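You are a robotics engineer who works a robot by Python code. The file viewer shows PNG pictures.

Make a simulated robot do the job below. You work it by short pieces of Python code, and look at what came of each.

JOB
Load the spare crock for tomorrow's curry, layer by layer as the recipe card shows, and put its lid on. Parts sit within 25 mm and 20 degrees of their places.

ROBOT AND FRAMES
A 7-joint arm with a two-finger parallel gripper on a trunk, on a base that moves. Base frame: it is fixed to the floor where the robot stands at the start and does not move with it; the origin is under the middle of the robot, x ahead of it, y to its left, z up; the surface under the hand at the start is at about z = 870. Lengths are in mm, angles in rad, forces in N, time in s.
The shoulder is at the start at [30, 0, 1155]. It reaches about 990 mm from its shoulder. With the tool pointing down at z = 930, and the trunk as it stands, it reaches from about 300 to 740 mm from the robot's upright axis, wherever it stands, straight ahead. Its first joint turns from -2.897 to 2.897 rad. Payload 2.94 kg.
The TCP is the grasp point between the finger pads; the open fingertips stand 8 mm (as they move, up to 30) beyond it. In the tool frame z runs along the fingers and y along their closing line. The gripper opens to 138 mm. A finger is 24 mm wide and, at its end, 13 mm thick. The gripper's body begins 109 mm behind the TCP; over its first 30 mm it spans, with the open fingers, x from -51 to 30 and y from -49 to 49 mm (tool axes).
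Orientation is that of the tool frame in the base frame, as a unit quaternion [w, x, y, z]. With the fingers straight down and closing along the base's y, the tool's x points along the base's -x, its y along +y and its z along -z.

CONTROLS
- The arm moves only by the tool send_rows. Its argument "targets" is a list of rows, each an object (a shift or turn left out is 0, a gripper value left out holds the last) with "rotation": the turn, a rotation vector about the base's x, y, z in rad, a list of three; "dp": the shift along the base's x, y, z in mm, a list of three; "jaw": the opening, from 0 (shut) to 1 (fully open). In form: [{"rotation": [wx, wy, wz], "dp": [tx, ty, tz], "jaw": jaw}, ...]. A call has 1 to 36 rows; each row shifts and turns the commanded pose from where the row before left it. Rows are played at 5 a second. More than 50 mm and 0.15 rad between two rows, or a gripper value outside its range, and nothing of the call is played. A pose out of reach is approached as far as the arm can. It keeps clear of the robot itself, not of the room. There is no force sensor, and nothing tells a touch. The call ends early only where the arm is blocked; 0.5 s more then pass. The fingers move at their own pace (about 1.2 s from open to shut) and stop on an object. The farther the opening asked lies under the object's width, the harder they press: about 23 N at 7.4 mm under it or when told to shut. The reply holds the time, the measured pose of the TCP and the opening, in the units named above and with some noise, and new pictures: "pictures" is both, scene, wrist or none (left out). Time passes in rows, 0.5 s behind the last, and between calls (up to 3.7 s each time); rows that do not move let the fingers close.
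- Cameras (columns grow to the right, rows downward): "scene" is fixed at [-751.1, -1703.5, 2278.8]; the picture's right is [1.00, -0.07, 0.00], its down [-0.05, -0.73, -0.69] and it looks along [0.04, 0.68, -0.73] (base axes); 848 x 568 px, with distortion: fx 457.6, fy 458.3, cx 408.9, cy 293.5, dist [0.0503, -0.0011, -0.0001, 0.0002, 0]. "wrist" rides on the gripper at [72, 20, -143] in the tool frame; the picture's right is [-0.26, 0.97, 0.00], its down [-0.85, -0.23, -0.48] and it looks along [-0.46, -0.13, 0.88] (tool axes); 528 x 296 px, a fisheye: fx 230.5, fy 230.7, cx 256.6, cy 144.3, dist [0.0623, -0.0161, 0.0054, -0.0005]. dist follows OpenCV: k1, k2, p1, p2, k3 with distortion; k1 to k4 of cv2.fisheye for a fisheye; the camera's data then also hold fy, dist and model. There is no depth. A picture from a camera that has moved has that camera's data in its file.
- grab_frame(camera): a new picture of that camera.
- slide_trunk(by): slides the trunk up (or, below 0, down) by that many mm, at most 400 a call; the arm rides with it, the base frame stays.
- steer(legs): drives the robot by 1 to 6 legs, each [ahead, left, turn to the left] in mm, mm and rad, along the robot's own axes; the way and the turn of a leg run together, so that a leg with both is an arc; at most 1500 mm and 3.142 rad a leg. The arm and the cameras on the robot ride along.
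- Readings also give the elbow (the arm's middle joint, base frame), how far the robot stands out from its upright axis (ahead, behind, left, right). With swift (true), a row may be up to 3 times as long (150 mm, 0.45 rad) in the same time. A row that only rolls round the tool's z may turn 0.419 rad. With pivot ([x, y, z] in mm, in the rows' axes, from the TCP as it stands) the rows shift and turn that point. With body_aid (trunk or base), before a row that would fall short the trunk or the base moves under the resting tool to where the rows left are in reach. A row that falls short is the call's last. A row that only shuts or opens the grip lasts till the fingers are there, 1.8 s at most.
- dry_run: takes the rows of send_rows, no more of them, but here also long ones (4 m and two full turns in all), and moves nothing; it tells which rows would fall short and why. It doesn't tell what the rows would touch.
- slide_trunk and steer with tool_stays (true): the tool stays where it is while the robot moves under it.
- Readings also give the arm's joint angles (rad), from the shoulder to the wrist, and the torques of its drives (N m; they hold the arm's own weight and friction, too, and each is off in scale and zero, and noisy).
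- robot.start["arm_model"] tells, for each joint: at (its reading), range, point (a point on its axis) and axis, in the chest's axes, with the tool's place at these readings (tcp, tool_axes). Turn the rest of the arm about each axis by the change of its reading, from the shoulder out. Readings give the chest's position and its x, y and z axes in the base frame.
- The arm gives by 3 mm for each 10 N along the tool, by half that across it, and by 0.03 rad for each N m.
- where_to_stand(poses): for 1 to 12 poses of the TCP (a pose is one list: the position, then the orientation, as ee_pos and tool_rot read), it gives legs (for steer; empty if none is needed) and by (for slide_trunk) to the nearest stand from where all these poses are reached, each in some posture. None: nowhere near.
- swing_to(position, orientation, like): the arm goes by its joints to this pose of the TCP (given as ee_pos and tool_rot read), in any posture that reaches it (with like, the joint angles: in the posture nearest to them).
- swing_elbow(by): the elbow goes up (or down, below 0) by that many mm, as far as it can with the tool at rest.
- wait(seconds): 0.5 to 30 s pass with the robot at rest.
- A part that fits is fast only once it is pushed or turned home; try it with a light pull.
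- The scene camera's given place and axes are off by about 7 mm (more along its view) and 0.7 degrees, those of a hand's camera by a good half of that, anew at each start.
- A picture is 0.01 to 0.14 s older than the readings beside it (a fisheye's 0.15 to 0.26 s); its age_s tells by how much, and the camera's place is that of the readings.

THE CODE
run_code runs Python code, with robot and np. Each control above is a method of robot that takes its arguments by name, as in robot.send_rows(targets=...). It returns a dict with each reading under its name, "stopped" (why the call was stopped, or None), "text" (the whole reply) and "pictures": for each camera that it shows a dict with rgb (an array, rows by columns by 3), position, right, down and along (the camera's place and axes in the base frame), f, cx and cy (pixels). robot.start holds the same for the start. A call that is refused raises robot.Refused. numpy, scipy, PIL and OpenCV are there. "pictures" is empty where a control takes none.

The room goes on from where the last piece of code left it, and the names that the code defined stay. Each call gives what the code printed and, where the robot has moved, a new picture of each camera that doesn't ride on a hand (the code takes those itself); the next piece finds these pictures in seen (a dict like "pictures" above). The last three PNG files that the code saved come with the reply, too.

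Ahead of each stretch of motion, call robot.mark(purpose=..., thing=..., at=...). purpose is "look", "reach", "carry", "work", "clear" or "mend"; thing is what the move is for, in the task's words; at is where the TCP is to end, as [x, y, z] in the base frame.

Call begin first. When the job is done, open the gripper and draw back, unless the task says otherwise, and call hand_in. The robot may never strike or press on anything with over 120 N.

Request:
begin()

```text
The code runs in /workdir/runs/start0.
clock: 0.0
ee_pos: [440.1, 23.0, 1218.6]
tool_rot: [0.001, 0.0, 1.0, 0.001]
grip_width: 138.1
joint angles: [-0.307, 0.072, -0.267, 1.658, 0.021, 1.414, 0.037]
joint torques: [-0.13, -10.47, 0.52, -7.9, 0.12, 0.1, -0.03]
elbow: [87.4, 7.3, 1511.7]
trunk travel left (down, up): [-375.0, 79.0]
robot x, y, heading: [-2.9, 1.5, 0.002]
stands out: [491.0, 283.0, 283.0, 283.0]
chest position: [0.0, 0.2, 1155.1]
chest axes: [[1.0, 0.0, 0.0], [0.0, 1.0, 0.0], [0.0, 0.0, 1.0]]
at 0 s; pictures: scene
```

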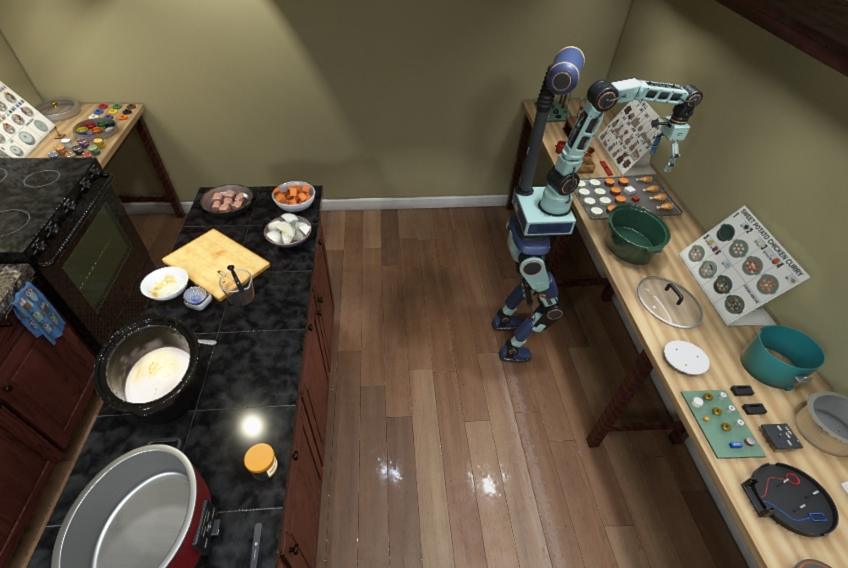

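```python
from PIL import Image
import cv2
print(robot.start.keys())
print(robot.start['text'])
print(robot.start['arm_model'])
s=robot.grab_frame(camera='scene')
w=robot.grab_frame(camera='wrist')
S=s['pictures']['scene'];W=w['pictures']['wrist']
print({k:v for k,v in S.items() if k!='rgb'})
print({k:v for k,v in W.items() if k!='rgb'})
def save(img,name,box=None,sc=3):
    im=Image.fromarray(img)
    if box: im=im.crop(box)
    im=im.resize((int(im.width*sc),int(im.height*sc)),Image.BICUBIC)
    im.save(name)
save(S['rgb'],'a.png',(560,140,830,350),5)
save(W['rgb'],'b.png',None,3)
```

```text
dict_keys(['stopped', 'text', 'clock', 'ee_pos', 'tool_rot', 'grip_width', 'joint angles', 'joint torques', 'elbow', 'trunk travel left (down, up)', 'robot x, y, heading', 'stands out', 'chest position', 'chest axes', 'pictures', 'arm_model'])
clock: 0.0
ee_pos: [440.1, 23.0, 1218.6]
tool_rot: [0.001, 0.0, 1.0, 0.001]
grip_width: 138.1
joint angles: [-0.307, 0.072, -0.267, 1.658, 0.021, 1.414, 0.037]
joint torques: [-0.13, -10.47, 0.52, -7.9, 0.12, 0.1, -0.03]
elbow: [87.4, 7.3, 1511.7]
trunk travel left (down, up): [-375.0, 79.0]
robot x, y, heading: [-2.9, 1.5, 0.002]
stands out: [491.0, 283.0, 283.0, 283.0]
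chest position: [0.0, 0.2, 1155.1]
chest axes: [[1.0, 0.0, 0.0], [0.0, 1.0, 0.0], [0.0, 0.0, 1.0]]
{'at': [-0.30718, 0.07226, -0.26773, 1.65859, 0.02025, 1.41354, 0.03683], 'range': [[-2.86234, 2.86234], [-1.46608, 2.05949], [-2.56563, 2.56563], [0.03491, 2.56563], [-2.86234, 2.86234], [-2.00713, 2.00713], [-3.00197, 3.00197]], 'point': [[30.0, 0.0, -140.0], [30.0, 0.0, 0.0], [37.4, 2.4, 107.7], [88.9, 9.2, 356.7], [204.7, 14.1, 372.9], [439.6, 22.9, 335.6], [439.6, 22.9, 265.6]], 'axis': [[0.0, 0.0, -1.0], [-0.3024, 0.9532, 0.0], [0.0688, 0.0218, 0.9974], [-0.0401, 0.999, -0.0191], [0.987, 0.0367, -0.1568], [-0.037, 0.9993, 0.0009], [-0.0002, 0.0009, -1.0]], 'slides': [False, False, False, False, False, False, False], 'tcp': [439.6, 23.1, 63.6], 'tool_axes': [[-1.0, -0.0002, 0.0002], [-0.0002, 1.0, 0.0009], [-0.0002, 0.0009, -1.0]]}
{'position': array([ -751.1, -1703.5,  2278.8]), 'right': array([ 0.9978, -0.0657,  0.    ]), 'down': array([-0.0478, -0.7266, -0.6854]), 'along': array([ 0.045 ,  0.6839, -0.7282]), 'f': 457.6, 'cx': 408.9, 'cy': 293.5, 'fy': 458.3, 'dist': array([ 0.0503, -0.0011, -0.0001,  0.0002,  0.    ]), 'model': 'radial', 'age_s': 0.045}
{'position': array([ 367.6,   43.3, 1361.4]), 'right': array([0.2605, 0.9654, 0.0019]), 'down': array([ 0.8492, -0.2301,  0.4753]), 'along': array([ 0.4593, -0.1222, -0.8799]), 'f': 230.5, 'cx': 256.6, 'cy': 144.3, 'fy': 230.7, 'dist': array([ 0.0623, -0.0161,  0.0054, -0.0005]), 'model': 'fisheye', 'age_s': 0.258}
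at 0 s; pictures: a.png, b.png
```

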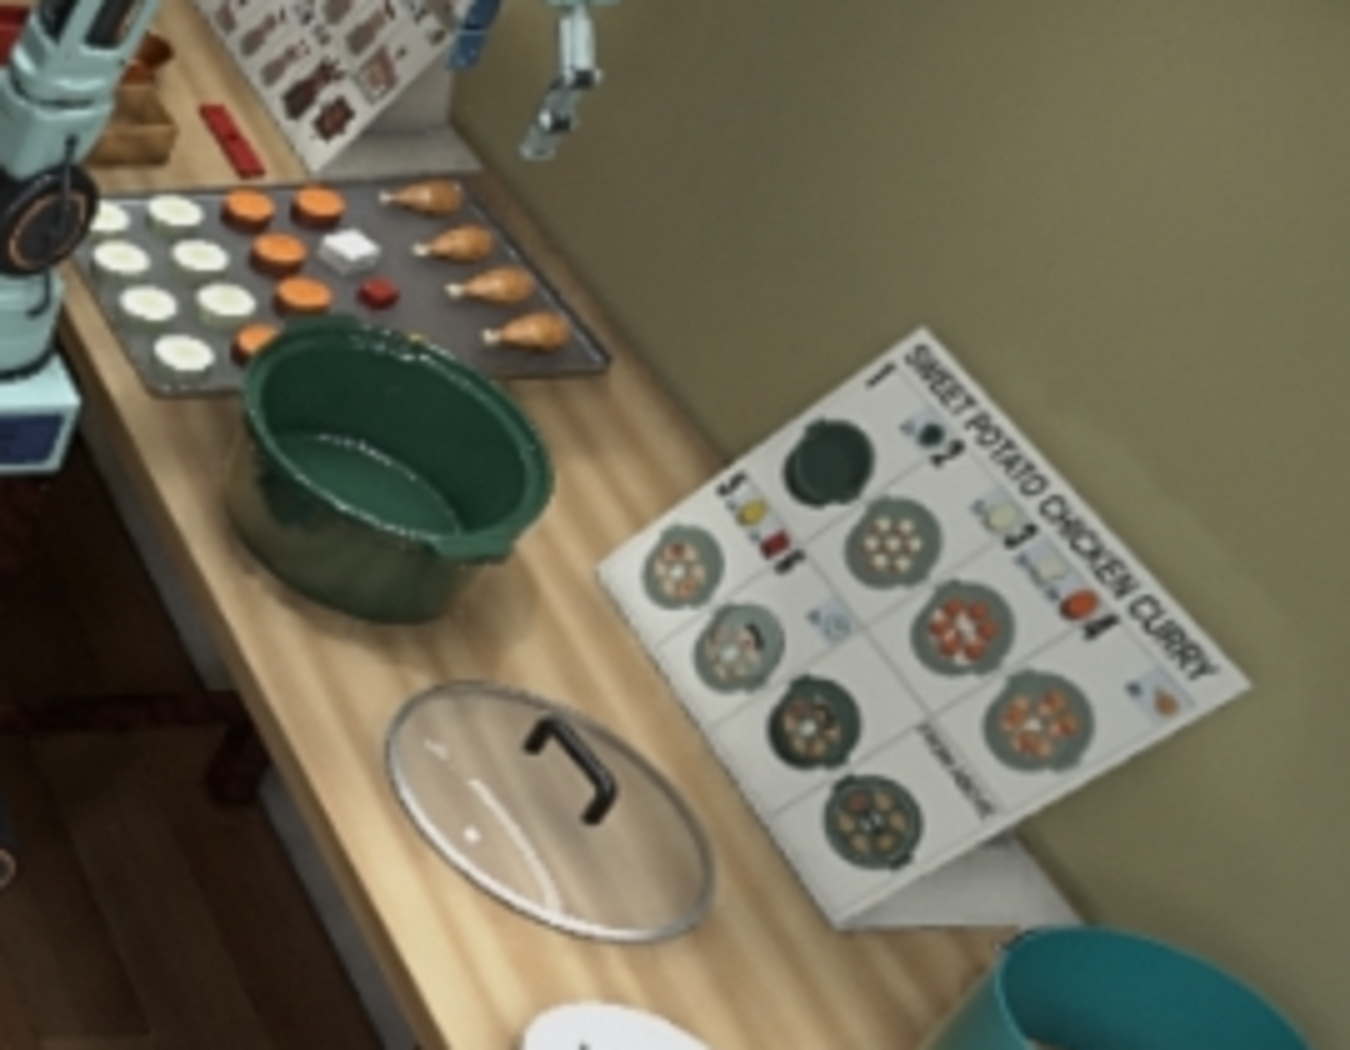

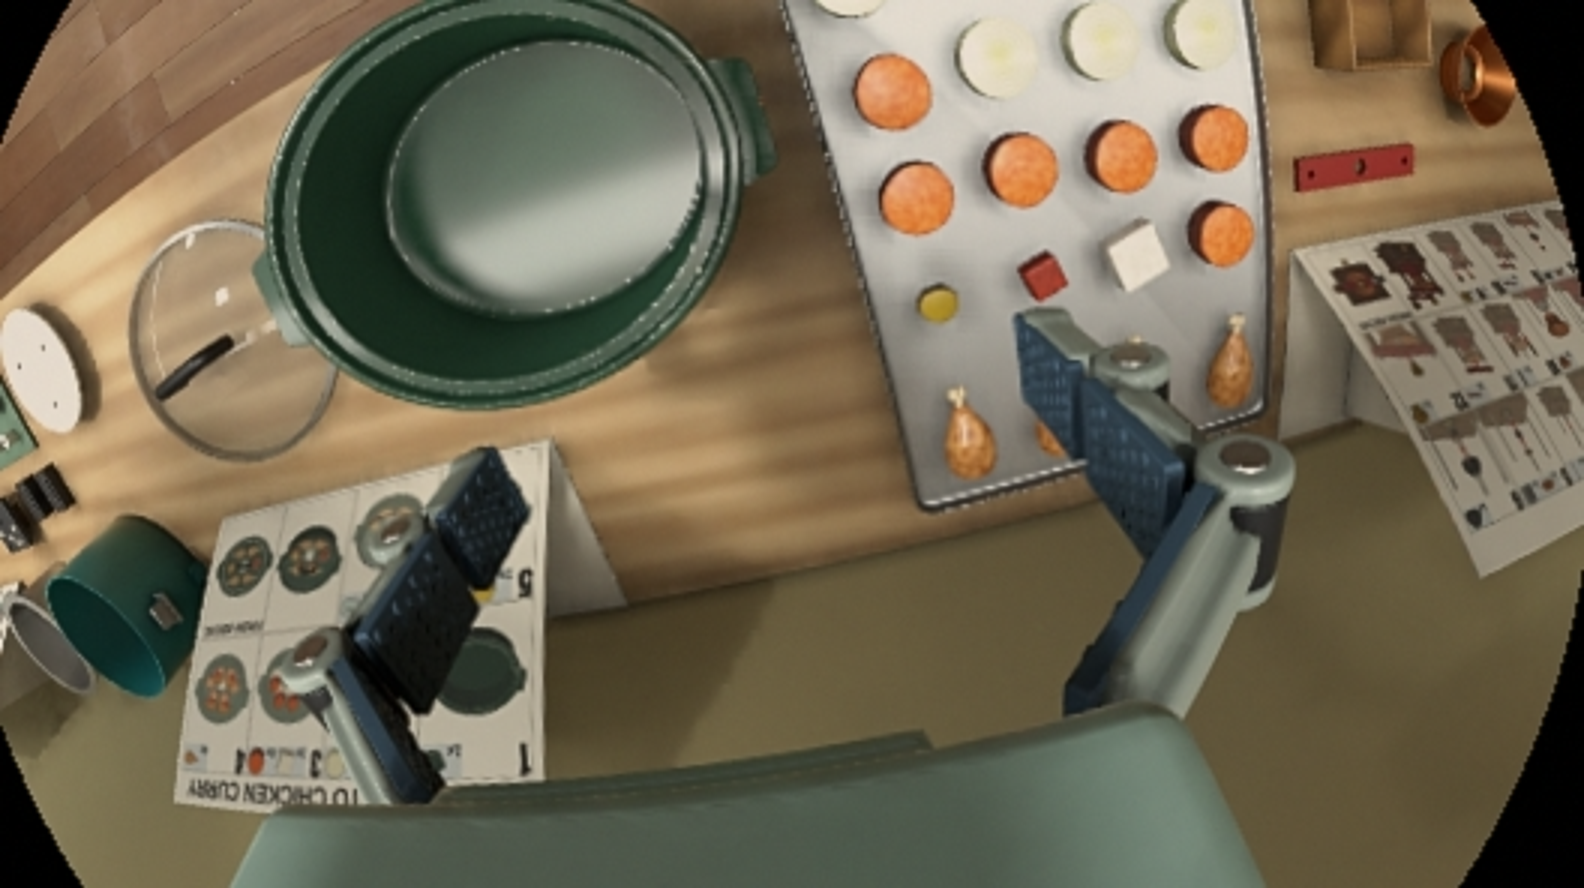

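```python
from scipy.spatial.transform import Rotation as Rot
def camR(c): return np.array([c['right'],c['down'],c['along']],float)
def proj(c,P):
    P=np.asarray(P,float); q=(P-c['position'])@camR(c).T
    x=q[...,0];y=q[...,1];z=q[...,2];k=c['dist']
    if c['model']=='fisheye':
        r=np.hypot(x,y)+1e-9; th=np.arctan2(r,z)
        d=th*(1+k[0]*th**2+k[1]*th**4+k[2]*th**6+k[3]*th**8)
        return np.stack([c['f']*d*x/r+c['cx'],c['fy']*d*y/r+c['cy']],-1)
    a=x/z;b=y/z;r2=a*a+b*b;g=1+k[0]*r2+k[1]*r2**2+k[4]*r2**3
    return np.stack([c['f']*(a*g+2*k[2]*a*b+k[3]*(r2+2*a*a))+c['cx'],c['fy']*(b*g+k[2]*(r2+2*b*b)+2*k[3]*a*b)+c['cy']],-1)
def ray(c,uv):
    uv=np.asarray(uv,float);a=(uv[...,0]-c['cx'])/c['f'];b=(uv[...,1]-c['cy'])/c['fy'];k=c['dist']
    if c['model']=='fisheye':
        d=np.hypot(a,b)+1e-12;th=d.copy()
        for i in range(20): th=d/(1+k[0]*th**2+k[1]*th**4+k[2]*th**6+k[3]*th**8)
        v=np.stack([np.sin(th)*a/d,np.sin(th)*b/d,np.cos(th)],-1)
    else:
        x=a.copy();y=b.copy()
        for i in range(20):
            r2=x*x+y*y;g=1+k[0]*r2+k[1]*r2**2
            x=a/g;y=b/g
        v=np.stack([x,y,np.ones_like(x)],-1);v/=np.linalg.norm(v,axis=-1,keepdims=True)
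    return v@camR(c)
def onz(c,uv,z):
    d=ray(c,uv);t=(z-c['position'][2])/d[...,2]
    return c['position']+d*t[...,None]
def tri(obs):
    A=np.zeros((3,3));b=np.zeros(3)
    for c,uv in obs:
        d=ray(c,np.array(uv,float));M=np.eye(3)-np.outer(d,d);A+=M;b+=M@c['position']
    p=np.linalg.solve(A,b)
    return p,[np.round(proj(c,p)-uv,1) for c,uv in obs]
def planeview(c,o,u,v,w,h,sc,img=None):
    gx,gy=np.meshgrid(np.arange(int(w*sc))/sc,np.arange(int(h*sc))/sc)
    P=np.array(o,float)+gx[...,None]*np.array(u,float)+gy[...,None]*np.array(v,float)
    m=proj(c,P).astype(np.float32)
    return cv2.remap(c['rgb'] if img is None else img,m[...,0],m[...,1],cv2.INTER_CUBIC)
def top(c,z,x0,x1,y0,y1,sc=2,grid=50,img=None):
    # up = +x, left=+y
    im=planeview(c,[x1,y1,z],[0,-1,0],[-1,0,0],y1-y0,x1-x0,sc,img).copy()
    if grid:
        for x in range(int(np.ceil(x0/grid))*grid,int(x1)+1,grid):
            r=int((x1-x)*sc);cv2.line(im,(0,r),(12,r),(0,255,255),1);cv2.putText(im,str(x),(14,r+4),0,0.4,(0,255,255),1)
            for y in range(int(np.ceil(y0/grid))*grid,int(y1)+1,grid):
                cv2.circle(im,(int((y1-y)*sc),r),1,(0,255,255),-1)
        for y in range(int(np.ceil(y0/grid))*grid,int(y1)+1,grid):
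            q=int((y1-y)*sc);cv2.putText(im,str(y),(q-12,12),0,0.4,(0,255,255),1)
    return im
def avg(cam,n=6):
    L=[robot.grab_frame(camera=cam)['pictures'][cam] for i in range(n)]
    c=dict(L[-1]);c['rgb']=np.clip(np.mean([l['rgb'] for l in L],0)+.5,0,255).astype(np.uint8)
    for k in ['position','right','down','along']: c[k]=np.mean([l[k] for l in L],0)
    return c
S0=avg('scene',8);W0=avg('wrist',8)
def sp(x,y): return (560+(x+.5)/5-.5,140+(y+.5)/5-.5)
def wp(x,y): return ((x+.5)/3-.5,(y+.5)/3-.5)
for n,a,b in [('card bl',(598,570),(551,440)),('card tl',(922,327),(544,780)),('card br',(838,925),(222,520)),('card tr',(1251,686),(175,802)),('red',(378,288),(1045,278)),('white',(350,243),(1140,257)),('or',(317,203),(1222,236)),('lidh',(551,722),(228,345)),('lidh2',(610,785),(162,393))]:
    print(n,tri([(S0,sp(*a)),(W0,wp(*b))]))
Image.fromarray(top(W0,880,200,800,-750,400,1.3)).save('a.png')
Image.fromarray(top(S0,880,200,800,-750,400,1.3)).save('b.png')
```

```text
card bl (array([ 581.8386403 , -205.59363787,  862.82473646]), [array([ 0.8, -0.1]), array([ 0. , -1.2])])
card tl (array([ 722.71269827, -207.87941765, 1112.07060742]), [array([-2.4,  1.7]), array([0.5, 4.9])])
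card br (array([ 568.65966193, -623.52874472,  866.51524325]), [array([ 1.3, -0.2]), array([ 0. , -1.2])])
card tr (array([ 718.30437726, -626.70907197, 1123.08417056]), [array([ 1.6, -0.8]), array([-0.1, -1.5])])
red (array([541.83064776, 207.86764579, 882.15175888]), [array([0.6, 0. ]), array([ 0.3, -1.1])])
white (array([541.97098266, 286.17120073, 883.88646336]), [array([0.3, 0. ]), array([ 0.1, -0.6])])
or (array([538.51437481, 363.41702755, 882.1218357 ]), [array([0.5, 0.1]), array([ 0.4, -0.9])])
lidh (array([ 406.36130386, -435.70045044,  910.52424804]), [array([-0.8,  0.1]), array([-0.1,  1.2])])
lidh2 (array([ 412.24569861, -521.9151948 ,  927.52569138]), [array([ 0.7, -0.1]), array([ 0.1, -0.9])])
at 0 s; pictures: a.png, b.png
```

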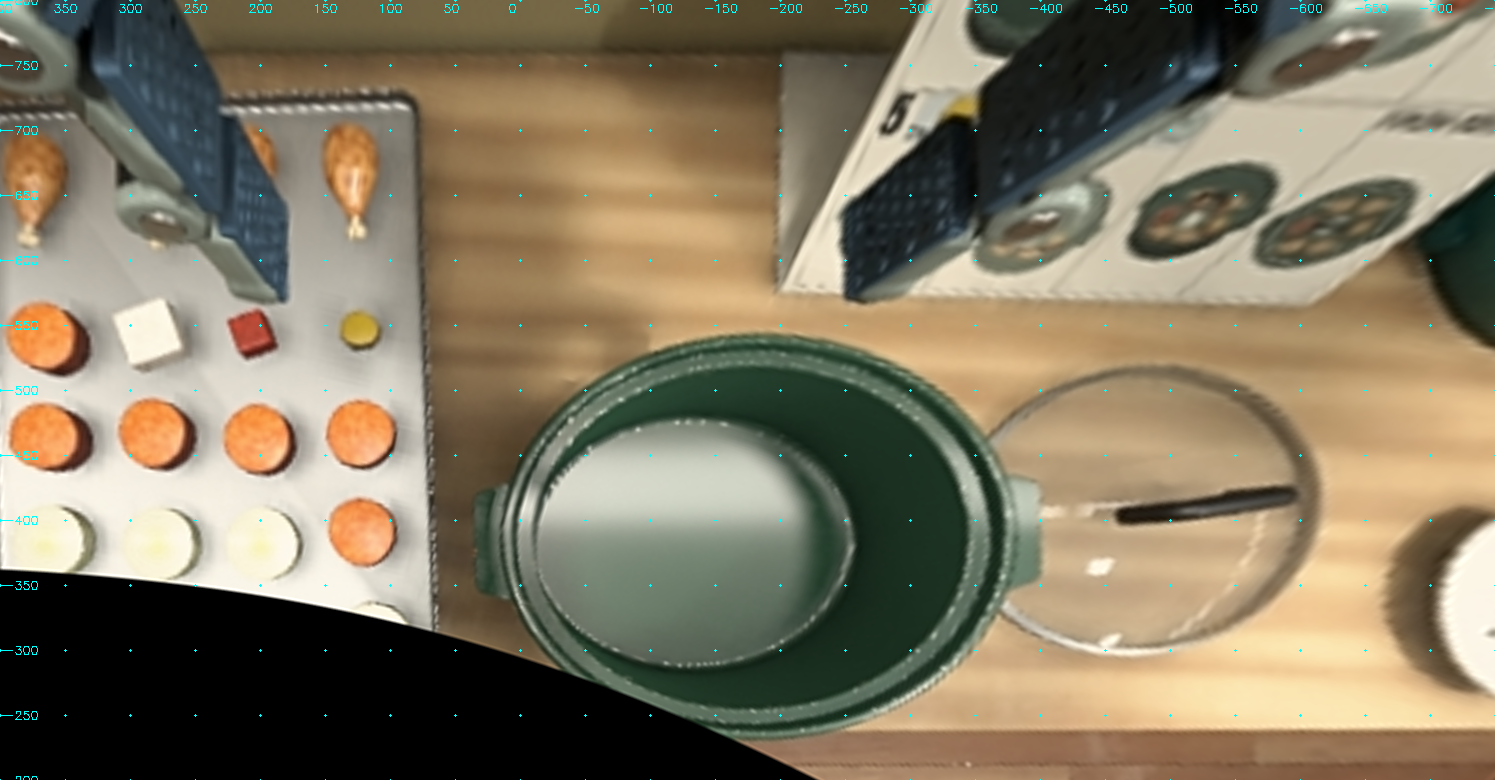

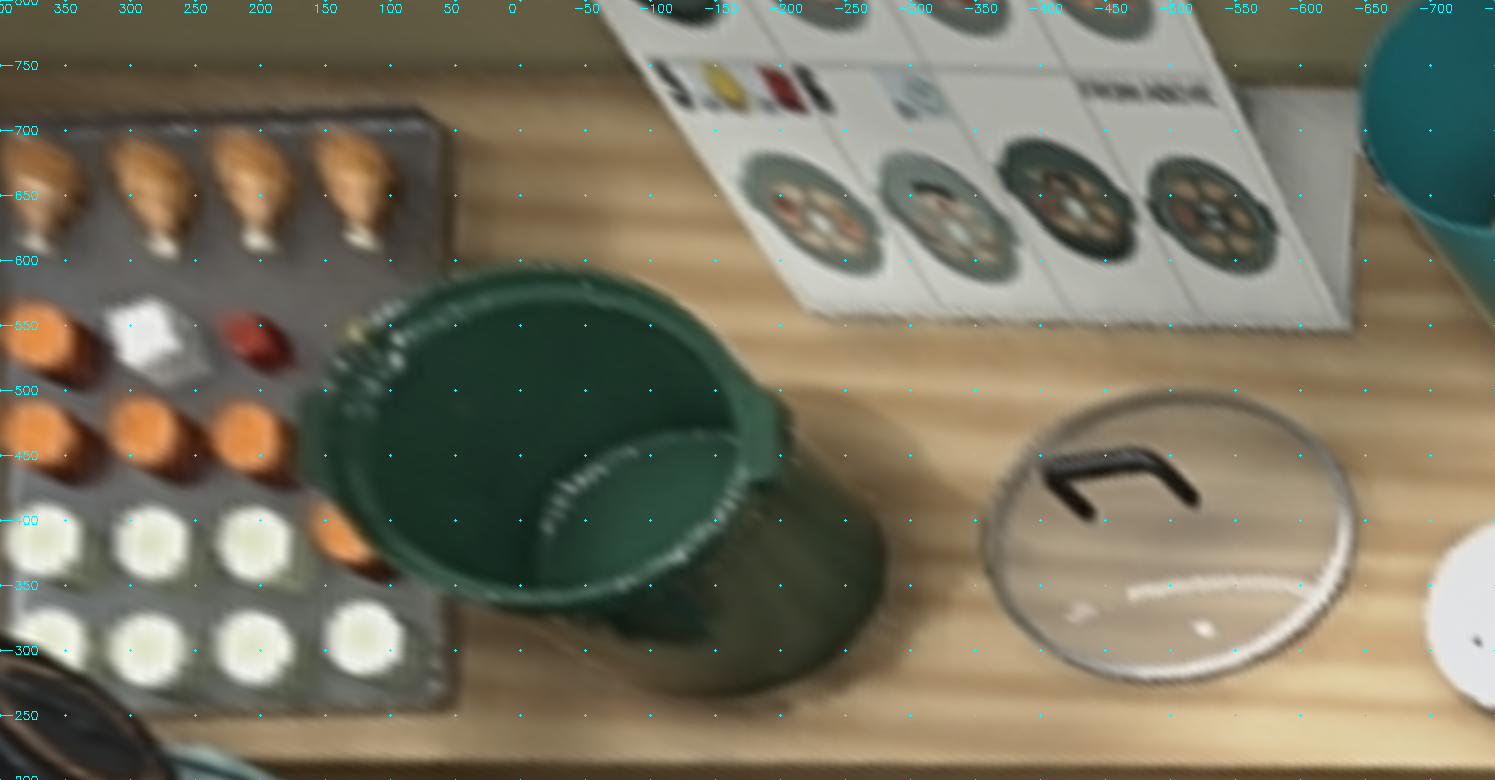

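```python
def rect4(c,pts,z=None):
    pass
def cardview(c,corners,sc=3.5,W_=420,H_=297):
    # corners: px tl,tr,br,bl
    R=camR(c)
    n=np.array([ray(c,np.array(p,float))@R.T for p in corners]);n=n[:,:2]/n[:,2:]
    Hm=cv2.getPerspectiveTransform(np.float32([[0,0],[W_,0],[W_,H_],[0,H_]]),np.float32(n))
    gx,gy=np.meshgrid(np.arange(int(W_*sc))/sc,np.arange(int(H_*sc))/sc)
    q=np.stack([gx,gy,np.ones_like(gx)],-1)@Hm.T;q/=q[...,2:]
    m=proj(c,c['position']+q@R).astype(np.float32)
    return cv2.remap(c['rgb'],m[...,0],m[...,1],cv2.INTER_CUBIC)
Image.fromarray(cardview(S0,[sp(922,327),sp(1251,686),sp(838,925),sp(598,570)])).save('a.png')
Image.fromarray(cardview(W0,[wp(544,780),wp(175,802),wp(222,520),wp(551,440)])).save('b.png')
```

```text
at 0 s; pictures: a.png, b.png
```

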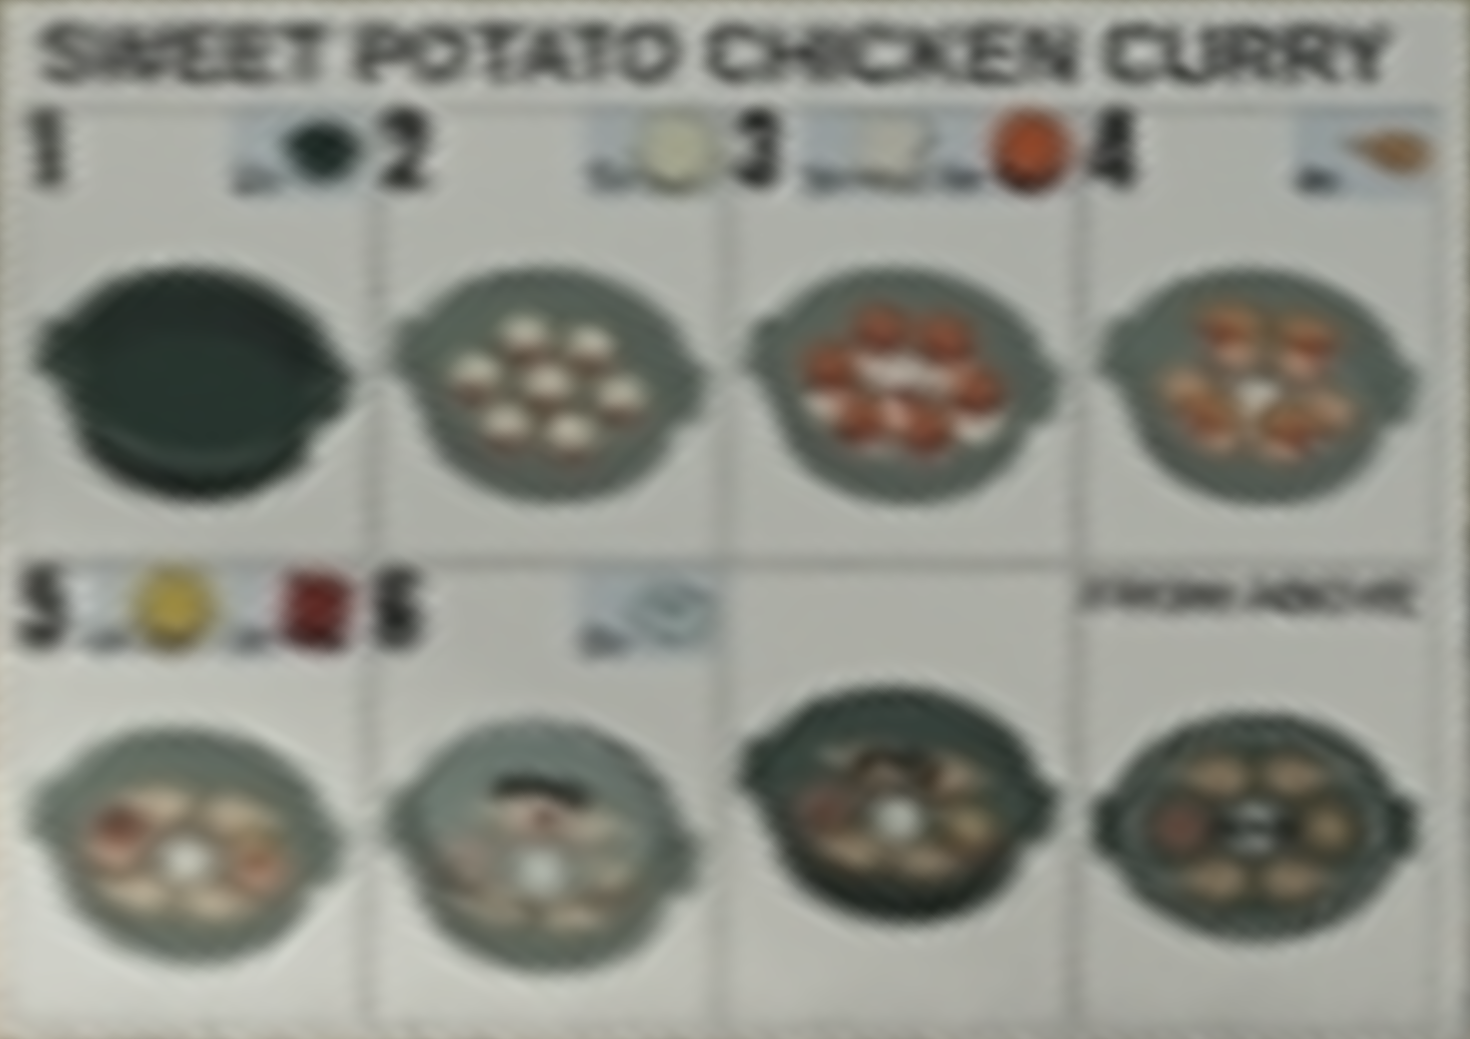

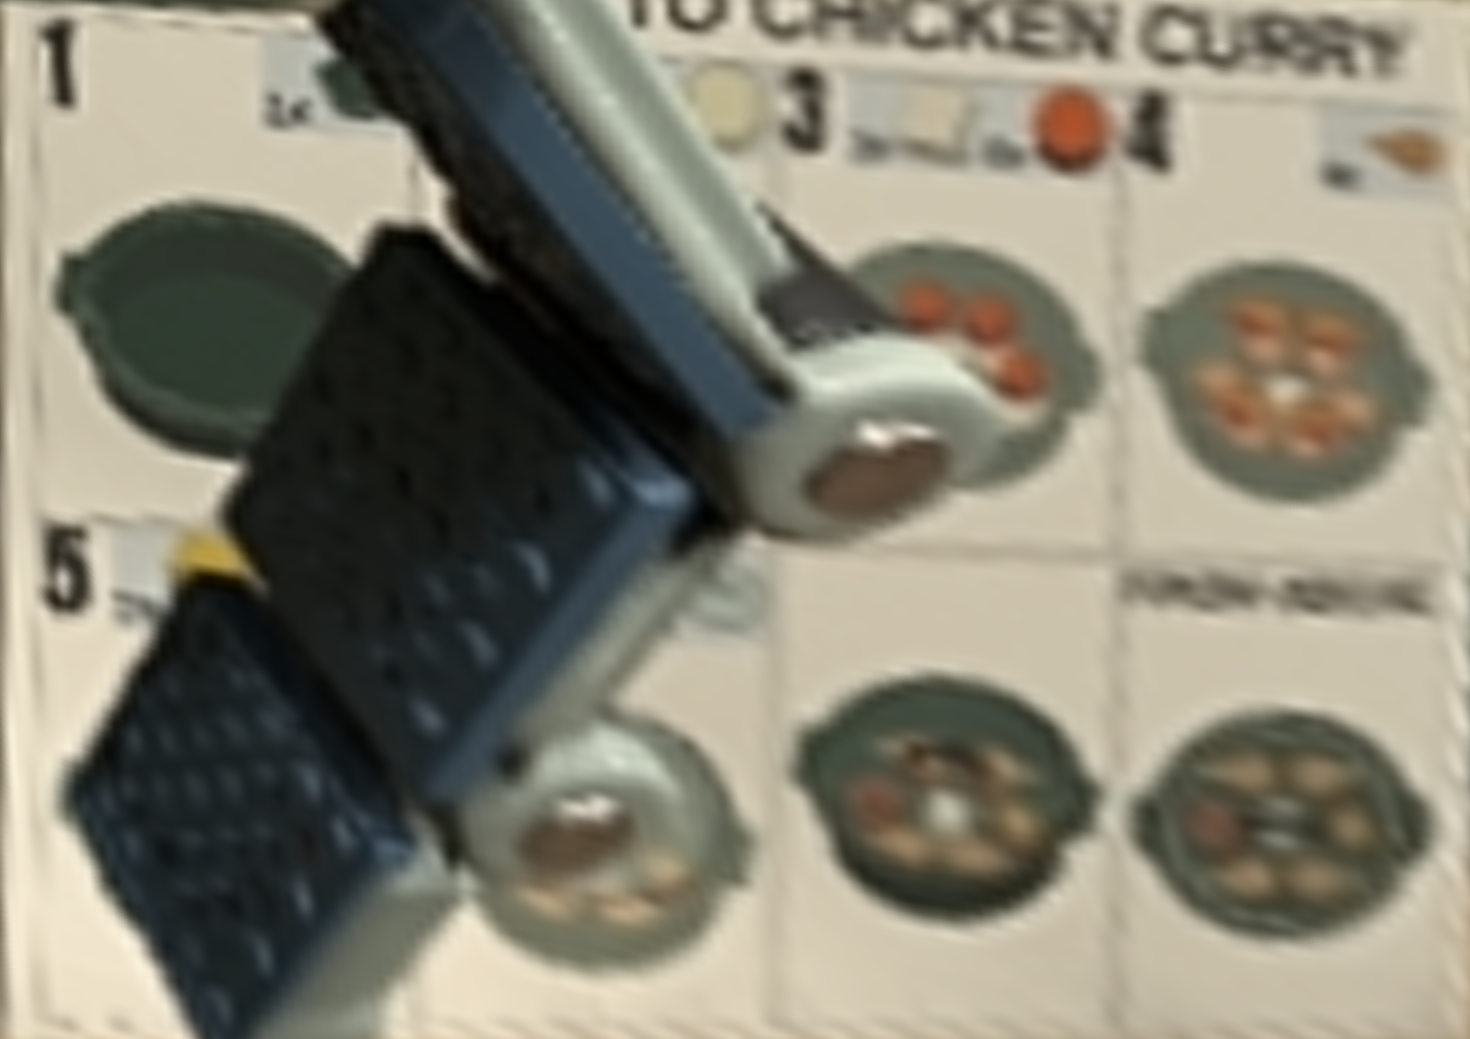

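```python
def q2R(q): return Rot.from_quat([q[1],q[2],q[3],q[0]])
def R2q(R): q=R.as_quat(); return [q[3],q[0],q[1],q[2]]
R0=Rot.from_matrix(np.diag([-1.,1,-1]))
def ori(yaw=0,pitch=0,roll=0):
    return Rot.from_euler('z',yaw,degrees=True)*Rot.from_euler('y',-pitch,degrees=True)*Rot.from_euler('x',roll,degrees=True)*R0
L=[robot.grab_frame(camera='wrist') for i in range(10)]
Ct=np.mean([q2R(l['tool_rot']).inv().apply(l['pictures']['wrist']['position']-np.array(l['ee_pos'])) for l in L],0)
CRt=np.mean([q2R(l['tool_rot']).inv().apply(camR(l['pictures']['wrist'])) for l in L],0)
print(Ct,CRt, np.array([l['ee_pos'] for l in L]).std(0),np.array([l['ee_pos'] for l in L]).mean(0),[l['tool_rot'] for l in L][:3])
def simcam(p,R):
    c=dict(W0);c['position']=np.array(p)+R.apply(Ct);A=R.apply(CRt);c['right'],c['down'],c['along']=A;return c
cmd={'p':np.array([l['ee_pos'] for l in L]).mean(0),'R':R0,'jaw':1.0}
def plan(wps,v=44,w=0.13,acc=14,start=None,vend=None):
    # wps: list of dict(p,R,jaw,r(blend radius),v(max mm/row on the leg to it))
    st=start or cmd
    P=[np.array(st['p'],float)];Rs=[st['R']];J=[st['jaw']];rad=[0];V=[v]
    for k in wps:
        P.append(np.array(k.get('p',P[-1]),float));Rs.append(k.get('R',Rs[-1]));J.append(k.get('jaw',J[-1]));rad.append(k.get('r',0));V.append(k.get('v',v))
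    n=len(P);Ls=[max(np.linalg.norm(P[i+1]-P[i]),1e-6) for i in range(n-1)]
    def lin(i,t):
        return P[i]+(P[i+1]-P[i])*t, Rot.from_rotvec((Rs[i+1]*Rs[i].inv()).as_rotvec()*t)*Rs[i], J[i]+(J[i+1]-J[i])*t
    fr_in=[0]*n;fr_out=[0]*n
    for i in range(1,n-1):
        fr_in[i]=min(rad[i]/Ls[i-1],0.5);fr_out[i]=min(rad[i]/Ls[i],0.5)
    D=[]
    for i in range(n-1):
        for t in np.linspace(fr_out[i],1-fr_in[i+1],60): D.append(lin(i,t)+(V[i+1],))
        if i<n-2 and rad[i+1]>0:
            a=lin(i,1-fr_in[i+1]);b=lin(i+1,fr_out[i+1]);m=(P[i+1],Rs[i+1],J[i+1])
            ra=(a[1]*m[1].inv()).as_rotvec();rb=(b[1]*m[1].inv()).as_rotvec()
            for t in np.linspace(0,1,30)[1:-1]:
                A,B,C=(1-t)**2,2*t*(1-t),t*t
                D.append((A*a[0]+B*m[0]+C*b[0],Rot.from_rotvec(A*ra+C*rb)*m[1],A*a[2]+B*m[2]+C*b[2],V[i+1]*(1-t)+V[i+2]*t))
    ds=np.array([max(np.linalg.norm(D[i+1][0]-D[i][0]),(D[i+1][1]*D[i][1].inv()).magnitude()*v/w,1e-6) for i in range(len(D)-1)])
    vm=np.array([d[3] for d in D],float);vm[0]=2;vm[-1]=1.5
    for i in range(1,len(D)): vm[i]=min(vm[i],np.sqrt(vm[i-1]**2+2*acc*ds[i-1]))
    for i in range(len(D)-2,-1,-1): vm[i]=min(vm[i],np.sqrt(vm[i+1]**2+2*acc*ds[i]))
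    T=np.r_[0,np.cumsum(ds/((vm[1:]+vm[:-1])/2))];N=max(1,int(np.ceil(T[-1])))
    out=[]
    for t in np.linspace(0,T[-1],N+1)[1:]:
        i=min(np.searchsorted(T,t,side='right')-1,len(D)-2);f=min(1,(t-T[i])/(T[i+1]-T[i]))
        out.append((D[i][0]+(D[i+1][0]-D[i][0])*f,Rot.from_rotvec((D[i+1][1]*D[i][1].inv()).as_rotvec()*f)*D[i][1],D[i][2]+(D[i+1][2]-D[i][2])*f))
    out[-1]=(P[-1],Rs[-1],J[-1])
    return out
def torows(poses,start=None):
    st=start or cmd;p=st['p'];R=st['R'];rows=[]
    for q,Q,j in poses:
        rows.append({'dp':[float(x) for x in q-p],'rotation':[float(x) for x in (Q*R.inv()).as_rotvec()],'jaw':float(np.clip(j,0,1))});p=q;R=Q
    return rows
def play(poses,**kw):
    global last
    while poses:
        ch,poses=poses[:36],poses[36:]
        r=robot.send_rows(targets=torows(ch),**kw);last=r
        cmd.update(p=ch[-1][0],R=ch[-1][1],jaw=ch[-1][2])
        if r['stopped']:
            print('STOPPED',r['text']);cmd.update(p=np.array(r['ee_pos']),R=q2R(r['tool_rot']));raise RuntimeError('stopped')
    print('t',r['clock'],'pos',r['ee_pos'],'err',np.round(np.array(r['ee_pos'])-cmd['p'],1),'rot err',np.round(np.degrees((q2R(r['tool_rot'])*cmd['R'].inv()).as_rotvec()),1),'grip',r['grip_width'],'q',r['joint angles'],'chest',r['chest position'])
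    return r
def go(wps,**kw): return play(plan(wps,**kw))
cBL=np.array([578,-206,865.]);cTL=np.array([724,-210,1122.]);cBR=np.array([569,-625,865.])
cu=(cBR-cBL)/420;cvv=(cBL-cTL)/297;cn=np.cross(cvv,cu);cn/=np.linalg.norm(cn);print(cn)
def cardpt(u,v): return cTL+cu*u+cvv*v
cells={'1':(56,108),'2':(157,108),'3':(258,108),'4':(359,108),'5':(54,240),'6':(155,240),'F':(257,230),'A':(358,236)}
def overlay(p,R):
    c=simcam(p,R);im=cv2.resize(W0['rgb'],None,fx=1.5,fy=1.5)
    for k,(u,v) in cells.items():
        a=np.linspace(0,6.28,30);pts=proj(c,np.array([cardpt(u+45*np.cos(t),v+35*np.sin(t)) for t in a]))*1.5
        cv2.polylines(im,[pts.astype(np.int32)],True,(255,0,255),1);cv2.putText(im,k,tuple(pts.mean(0).astype(int).tolist()),0,.6,(255,0,255),2)
    return im
ims=[]
for (u,v,d,yaw,pitch) in [(150,120,85,-5,35),(310,120,85,-5,35),(205,110,110,-5,38),(300,100,90,-15,40)]:
    p=cardpt(u,v)+cn*d;print(p);ims.append(overlay(p,ori(yaw,pitch)))
Image.fromarray(np.vstack([np.hstack(ims[:2]),np.hstack(ims[2:])])).save('a.png')
```

```text
Traceback (most recent call last):
  File "code4", line 8, in <module>
    Ct=np.mean([q2R(l['tool_rot']).inv().apply(l['pictures']['wrist']['position']-np.array(l['ee_pos'])) for l in L],0)
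                    ~^^^^^^^^^^^^
KeyError: 'tool_rot'
at 0 s; pictures: none, as the robot has not moved
```

```python
print(L[0].keys(), L[0]['text'])
print(np.array([l['pictures']['wrist']['position'] for l in L]))
print(np.array([l['pictures']['wrist']['along'] for l in L]))
Rst=q2R(robot.start['tool_rot'])
Ct=Rst.inv().apply(W0['position']-np.array(robot.start['ee_pos']));CRt=Rst.inv().apply(camR(W0))
print(Ct,CRt)
def simcam(p,R):
    c=dict(W0);c['position']=np.array(p)+R.apply(Ct);A=R.apply(CRt);c['right'],c['down'],c['along']=A;return c
cmd={'p':np.array([440.,23.,1218.6]),'R':R0,'jaw':1.0}
def plan(wps,v=44,w=0.13,acc=14,start=None,vend=None):
    st=start or cmd
    P=[np.array(st['p'],float)];Rs=[st['R']];J=[st['jaw']];rad=[0];V=[v]
    for k in wps:
        P.append(np.array(k.get('p',P[-1]),float));Rs.append(k.get('R',Rs[-1]));J.append(k.get('jaw',J[-1]));rad.append(k.get('r',0));V.append(k.get('v',v))
    n=len(P);Ls=[max(np.linalg.norm(P[i+1]-P[i]),1e-6) for i in range(n-1)]
    def lin(i,t):
        return P[i]+(P[i+1]-P[i])*t, Rot.from_rotvec((Rs[i+1]*Rs[i].inv()).as_rotvec()*t)*Rs[i], J[i]+(J[i+1]-J[i])*t
    fr_in=[0]*n;fr_out=[0]*n
    for i in range(1,n-1):
        fr_in[i]=min(rad[i]/Ls[i-1],0.5);fr_out[i]=min(rad[i]/Ls[i],0.5)
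    D=[]
    for i in range(n-1):
        for t in np.linspace(fr_out[i],1-fr_in[i+1],60): D.append(lin(i,t)+(V[i+1],))
        if i<n-2 and rad[i+1]>0:
            a=lin(i,1-fr_in[i+1]);b=lin(i+1,fr_out[i+1]);m=(P[i+1],Rs[i+1],J[i+1])
            ra=(a[1]*m[1].inv()).as_rotvec();rb=(b[1]*m[1].inv()).as_rotvec()
            for t in np.linspace(0,1,30)[1:-1]:
                A,B,C=(1-t)**2,2*t*(1-t),t*t
                D.append((A*a[0]+B*m[0]+C*b[0],Rot.from_rotvec(A*ra+C*rb)*m[1],A*a[2]+B*m[2]+C*b[2],V[i+1]*(1-t)+V[i+2]*t))
    ds=np.array([max(np.linalg.norm(D[i+1][0]-D[i][0]),(D[i+1][1]*D[i][1].inv()).magnitude()*v/w,1e-6) for i in range(len(D)-1)])
    vm=np.array([d[3] for d in D],float);vm[0]=2;vm[-1]=1.5
    for i in range(1,len(D)): vm[i]=min(vm[i],np.sqrt(vm[i-1]**2+2*acc*ds[i-1]))
    for i in range(len(D)-2,-1,-1): vm[i]=min(vm[i],np.sqrt(vm[i+1]**2+2*acc*ds[i]))
    T=np.r_[0,np.cumsum(ds/((vm[1:]+vm[:-1])/2))];N=max(1,int(np.ceil(T[-1])))
    out=[]
    for t in np.linspace(0,T[-1],N+1)[1:]:
        i=min(np.searchsorted(T,t,side='right')-1,len(D)-2);f=min(1,(t-T[i])/(T[i+1]-T[i]))
        out.append((D[i][0]+(D[i+1][0]-D[i][0])*f,Rot.from_rotvec((D[i+1][1]*D[i][1].inv()).as_rotvec()*f)*D[i][1],D[i][2]+(D[i+1][2]-D[i][2])*f))
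    out[-1]=(P[-1],Rs[-1],J[-1])
    return out
def torows(poses,start=None):
    st=start or cmd;p=st['p'];R=st['R'];rows=[]
    for q,Q,j in poses:
        rows.append({'dp':[float(x) for x in q-p],'rotation':[float(x) for x in (Q*R.inv()).as_rotvec()],'jaw':float(np.clip(j,0,1))});p=q;R=Q
    return rows
def play(poses,**kw):
    global last
    while poses:
        ch,poses=poses[:36],poses[36:]
        r=robot.send_rows(targets=torows(ch),**kw);last=r
        cmd.update(p=ch[-1][0],R=ch[-1][1],jaw=ch[-1][2])
        if r['stopped']:
            print('STOPPED',r['text']);cmd.update(p=np.array(r['ee_pos']),R=q2R(r['tool_rot']));raise RuntimeError('stopped')
    print('t',r['clock'],'pos',r['ee_pos'],'err',np.round(np.array(r['ee_pos'])-cmd['p'],1),'rot err',np.round(np.degrees((q2R(r['tool_rot'])*cmd['R'].inv()).as_rotvec()),1),'grip',r['grip_width'],'q',r['joint angles'],'chest',r['chest position'])
    return r
def go(wps,**kw): return play(plan(wps,**kw))
cBL=np.array([578,-206,865.]);cTL=np.array([724,-210,1122.]);cBR=np.array([569,-625,865.])
cu=(cBR-cBL)/420;cvv=(cBL-cTL)/297;cn=np.cross(cvv,cu);cn/=np.linalg.norm(cn);print(cn)
def cardpt(u,v): return cTL+cu*u+cvv*v
cells={'1':(56,108),'2':(157,108),'3':(258,108),'4':(359,108),'5':(54,240),'6':(155,240),'F':(257,230),'A':(358,236)}
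def overlay(p,R):
    c=simcam(p,R);im=cv2.resize(W0['rgb'],None,fx=1.5,fy=1.5)
    for k,(u,v) in cells.items():
        a=np.linspace(0,6.28,30);pts=proj(c,np.array([cardpt(u+45*np.cos(t),v+35*np.sin(t)) for t in a]))*1.5
        cv2.polylines(im,[pts.astype(np.int32)],True,(255,0,255),1);cv2.putText(im,k,tuple(pts.mean(0).astype(int).tolist()),0,.6,(255,0,255),2)
    return im
ims=[]
for (u,v,d,yaw,pitch) in [(150,120,85,-5,35),(310,120,85,-5,35),(205,110,110,-5,38),(300,100,90,-15,40)]:
    p=cardpt(u,v)+cn*d;print(p);ims.append(overlay(p,ori(yaw,pitch)))
Image.fromarray(np.vstack([np.hstack(ims[:2]),np.hstack(ims[2:])])).save('a.png')
```

```text
dict_keys(['stopped', 'text', 'taken', 'pictures']) taken
[[ 367.6   43.3 1361.4]
 [ 367.6   43.3 1361.4]
 [ 367.6   43.3 1361.4]
 [ 367.6   43.3 1361.4]
 [ 367.6   43.3 1361.4]
 [ 367.6   43.3 1361.4]
 [ 367.6   43.3 1361.4]
 [ 367.6   43.3 1361.4]
 [ 367.6   43.3 1361.4]
 [ 367.6   43.3 1361.4]]
[[ 0.4593 -0.1222 -0.8799]
 [ 0.4593 -0.1222 -0.8799]
 [ 0.4593 -0.1222 -0.8799]
 [ 0.4593 -0.1222 -0.8799]
 [ 0.4593 -0.1222 -0.8799]
 [ 0.4593 -0.1222 -0.8799]
 [ 0.4593 -0.1222 -0.8799]
 [ 0.4593 -0.1222 -0.8799]
 [ 0.4593 -0.1222 -0.8799]
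 [ 0.4593 -0.1222 -0.8799]]
[  72.21429617   20.58570383 -142.90382859] [[-2.60501348e-01  9.65401348e-01  5.51802696e-04]
 [-8.50149360e-01 -2.29150640e-01 -4.74059901e-01]
 [-4.57539529e-01 -1.23960471e-01  8.80570679e-01]]
[-0.86921319  0.01867045  0.49408485]
[ 587.91269409 -356.43970724 1060.1588288 ]
[ 584.48412266 -516.05875486 1060.1588288 ]
[ 569.91961782 -410.97667374 1081.16414882]
[ 590.18399226 -506.2585724  1079.93565038]
at 0 s; pictures: a.png
```

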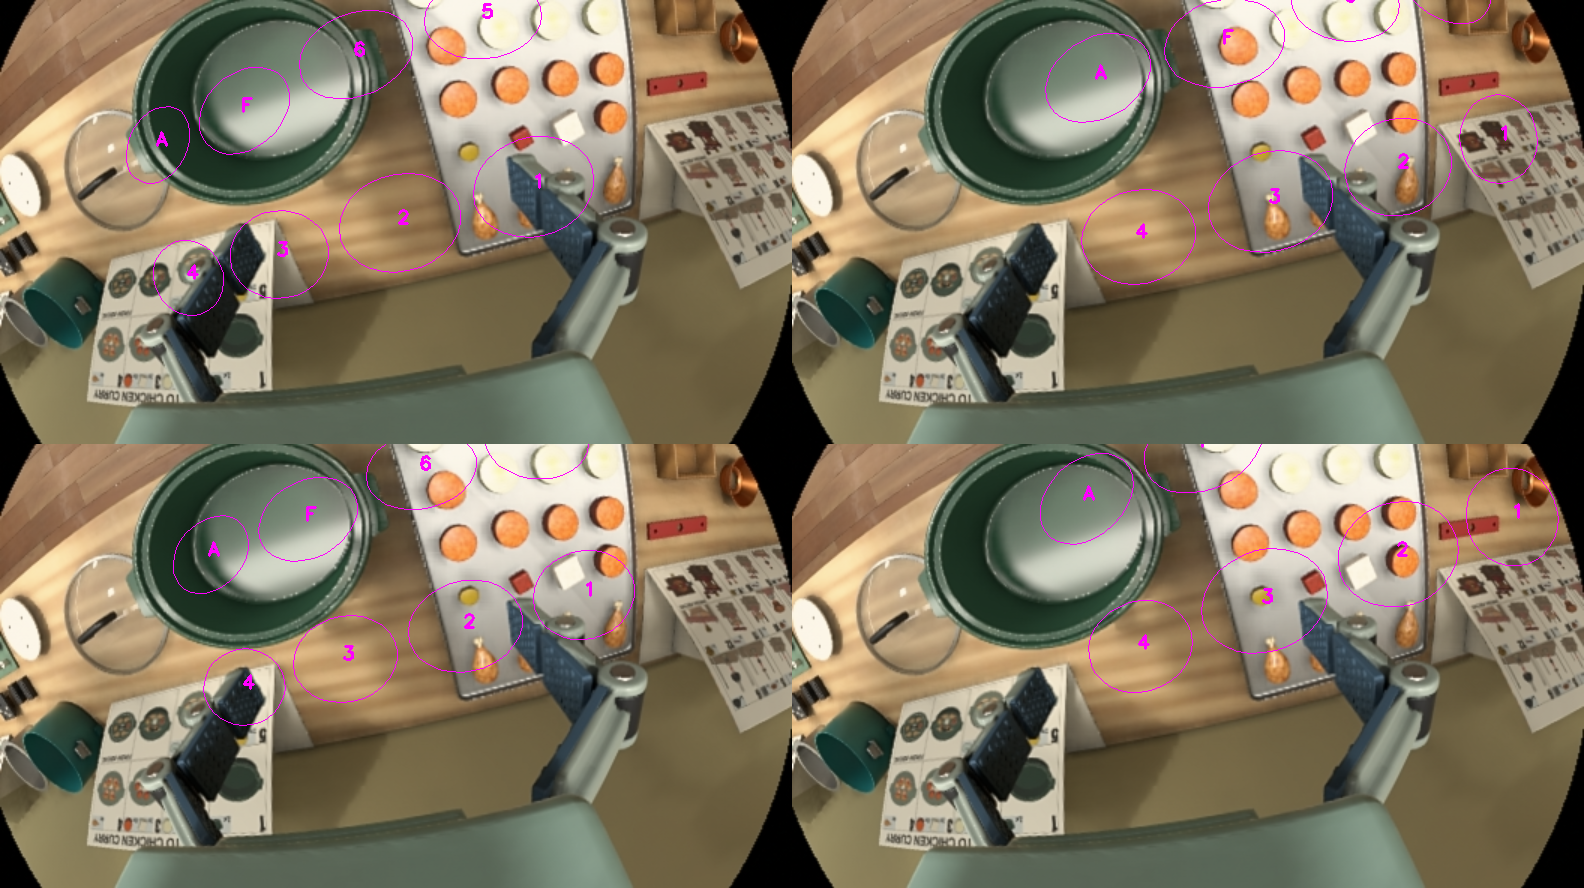

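```python
pA=cardpt(145,135)+cn*80;RA=ori(0,30)
pl=plan([dict(p=pA,R=RA)])
print(len(pl),robot.dry_run(targets=torows(pl))['text'])
robot.mark(purpose='look',thing='recipe card',at=pA.tolist())
play(pl)
WA=avg('wrist',8)
save(WA['rgb'][::-1,::-1],'a.png',None,3)
Image.fromarray(planeview(WA,cTL-cu*10-cvv*10,cu,cvv,440,317,3.5)).save('b.png')
```

```text
13 every row is in reach
t 3.2 pos [583.8, -350.4, 1044.5] err [-1.2  0.9 -0.2] rot err [0.1 0.1 0. ] grip 138.1 q [0.524, 0.606, -0.25, 1.527, 0.737, 0.742, -1.189] chest [0.0, 0.2, 1155.1]
at 3 s; pictures: scene, a.png, b.png
```

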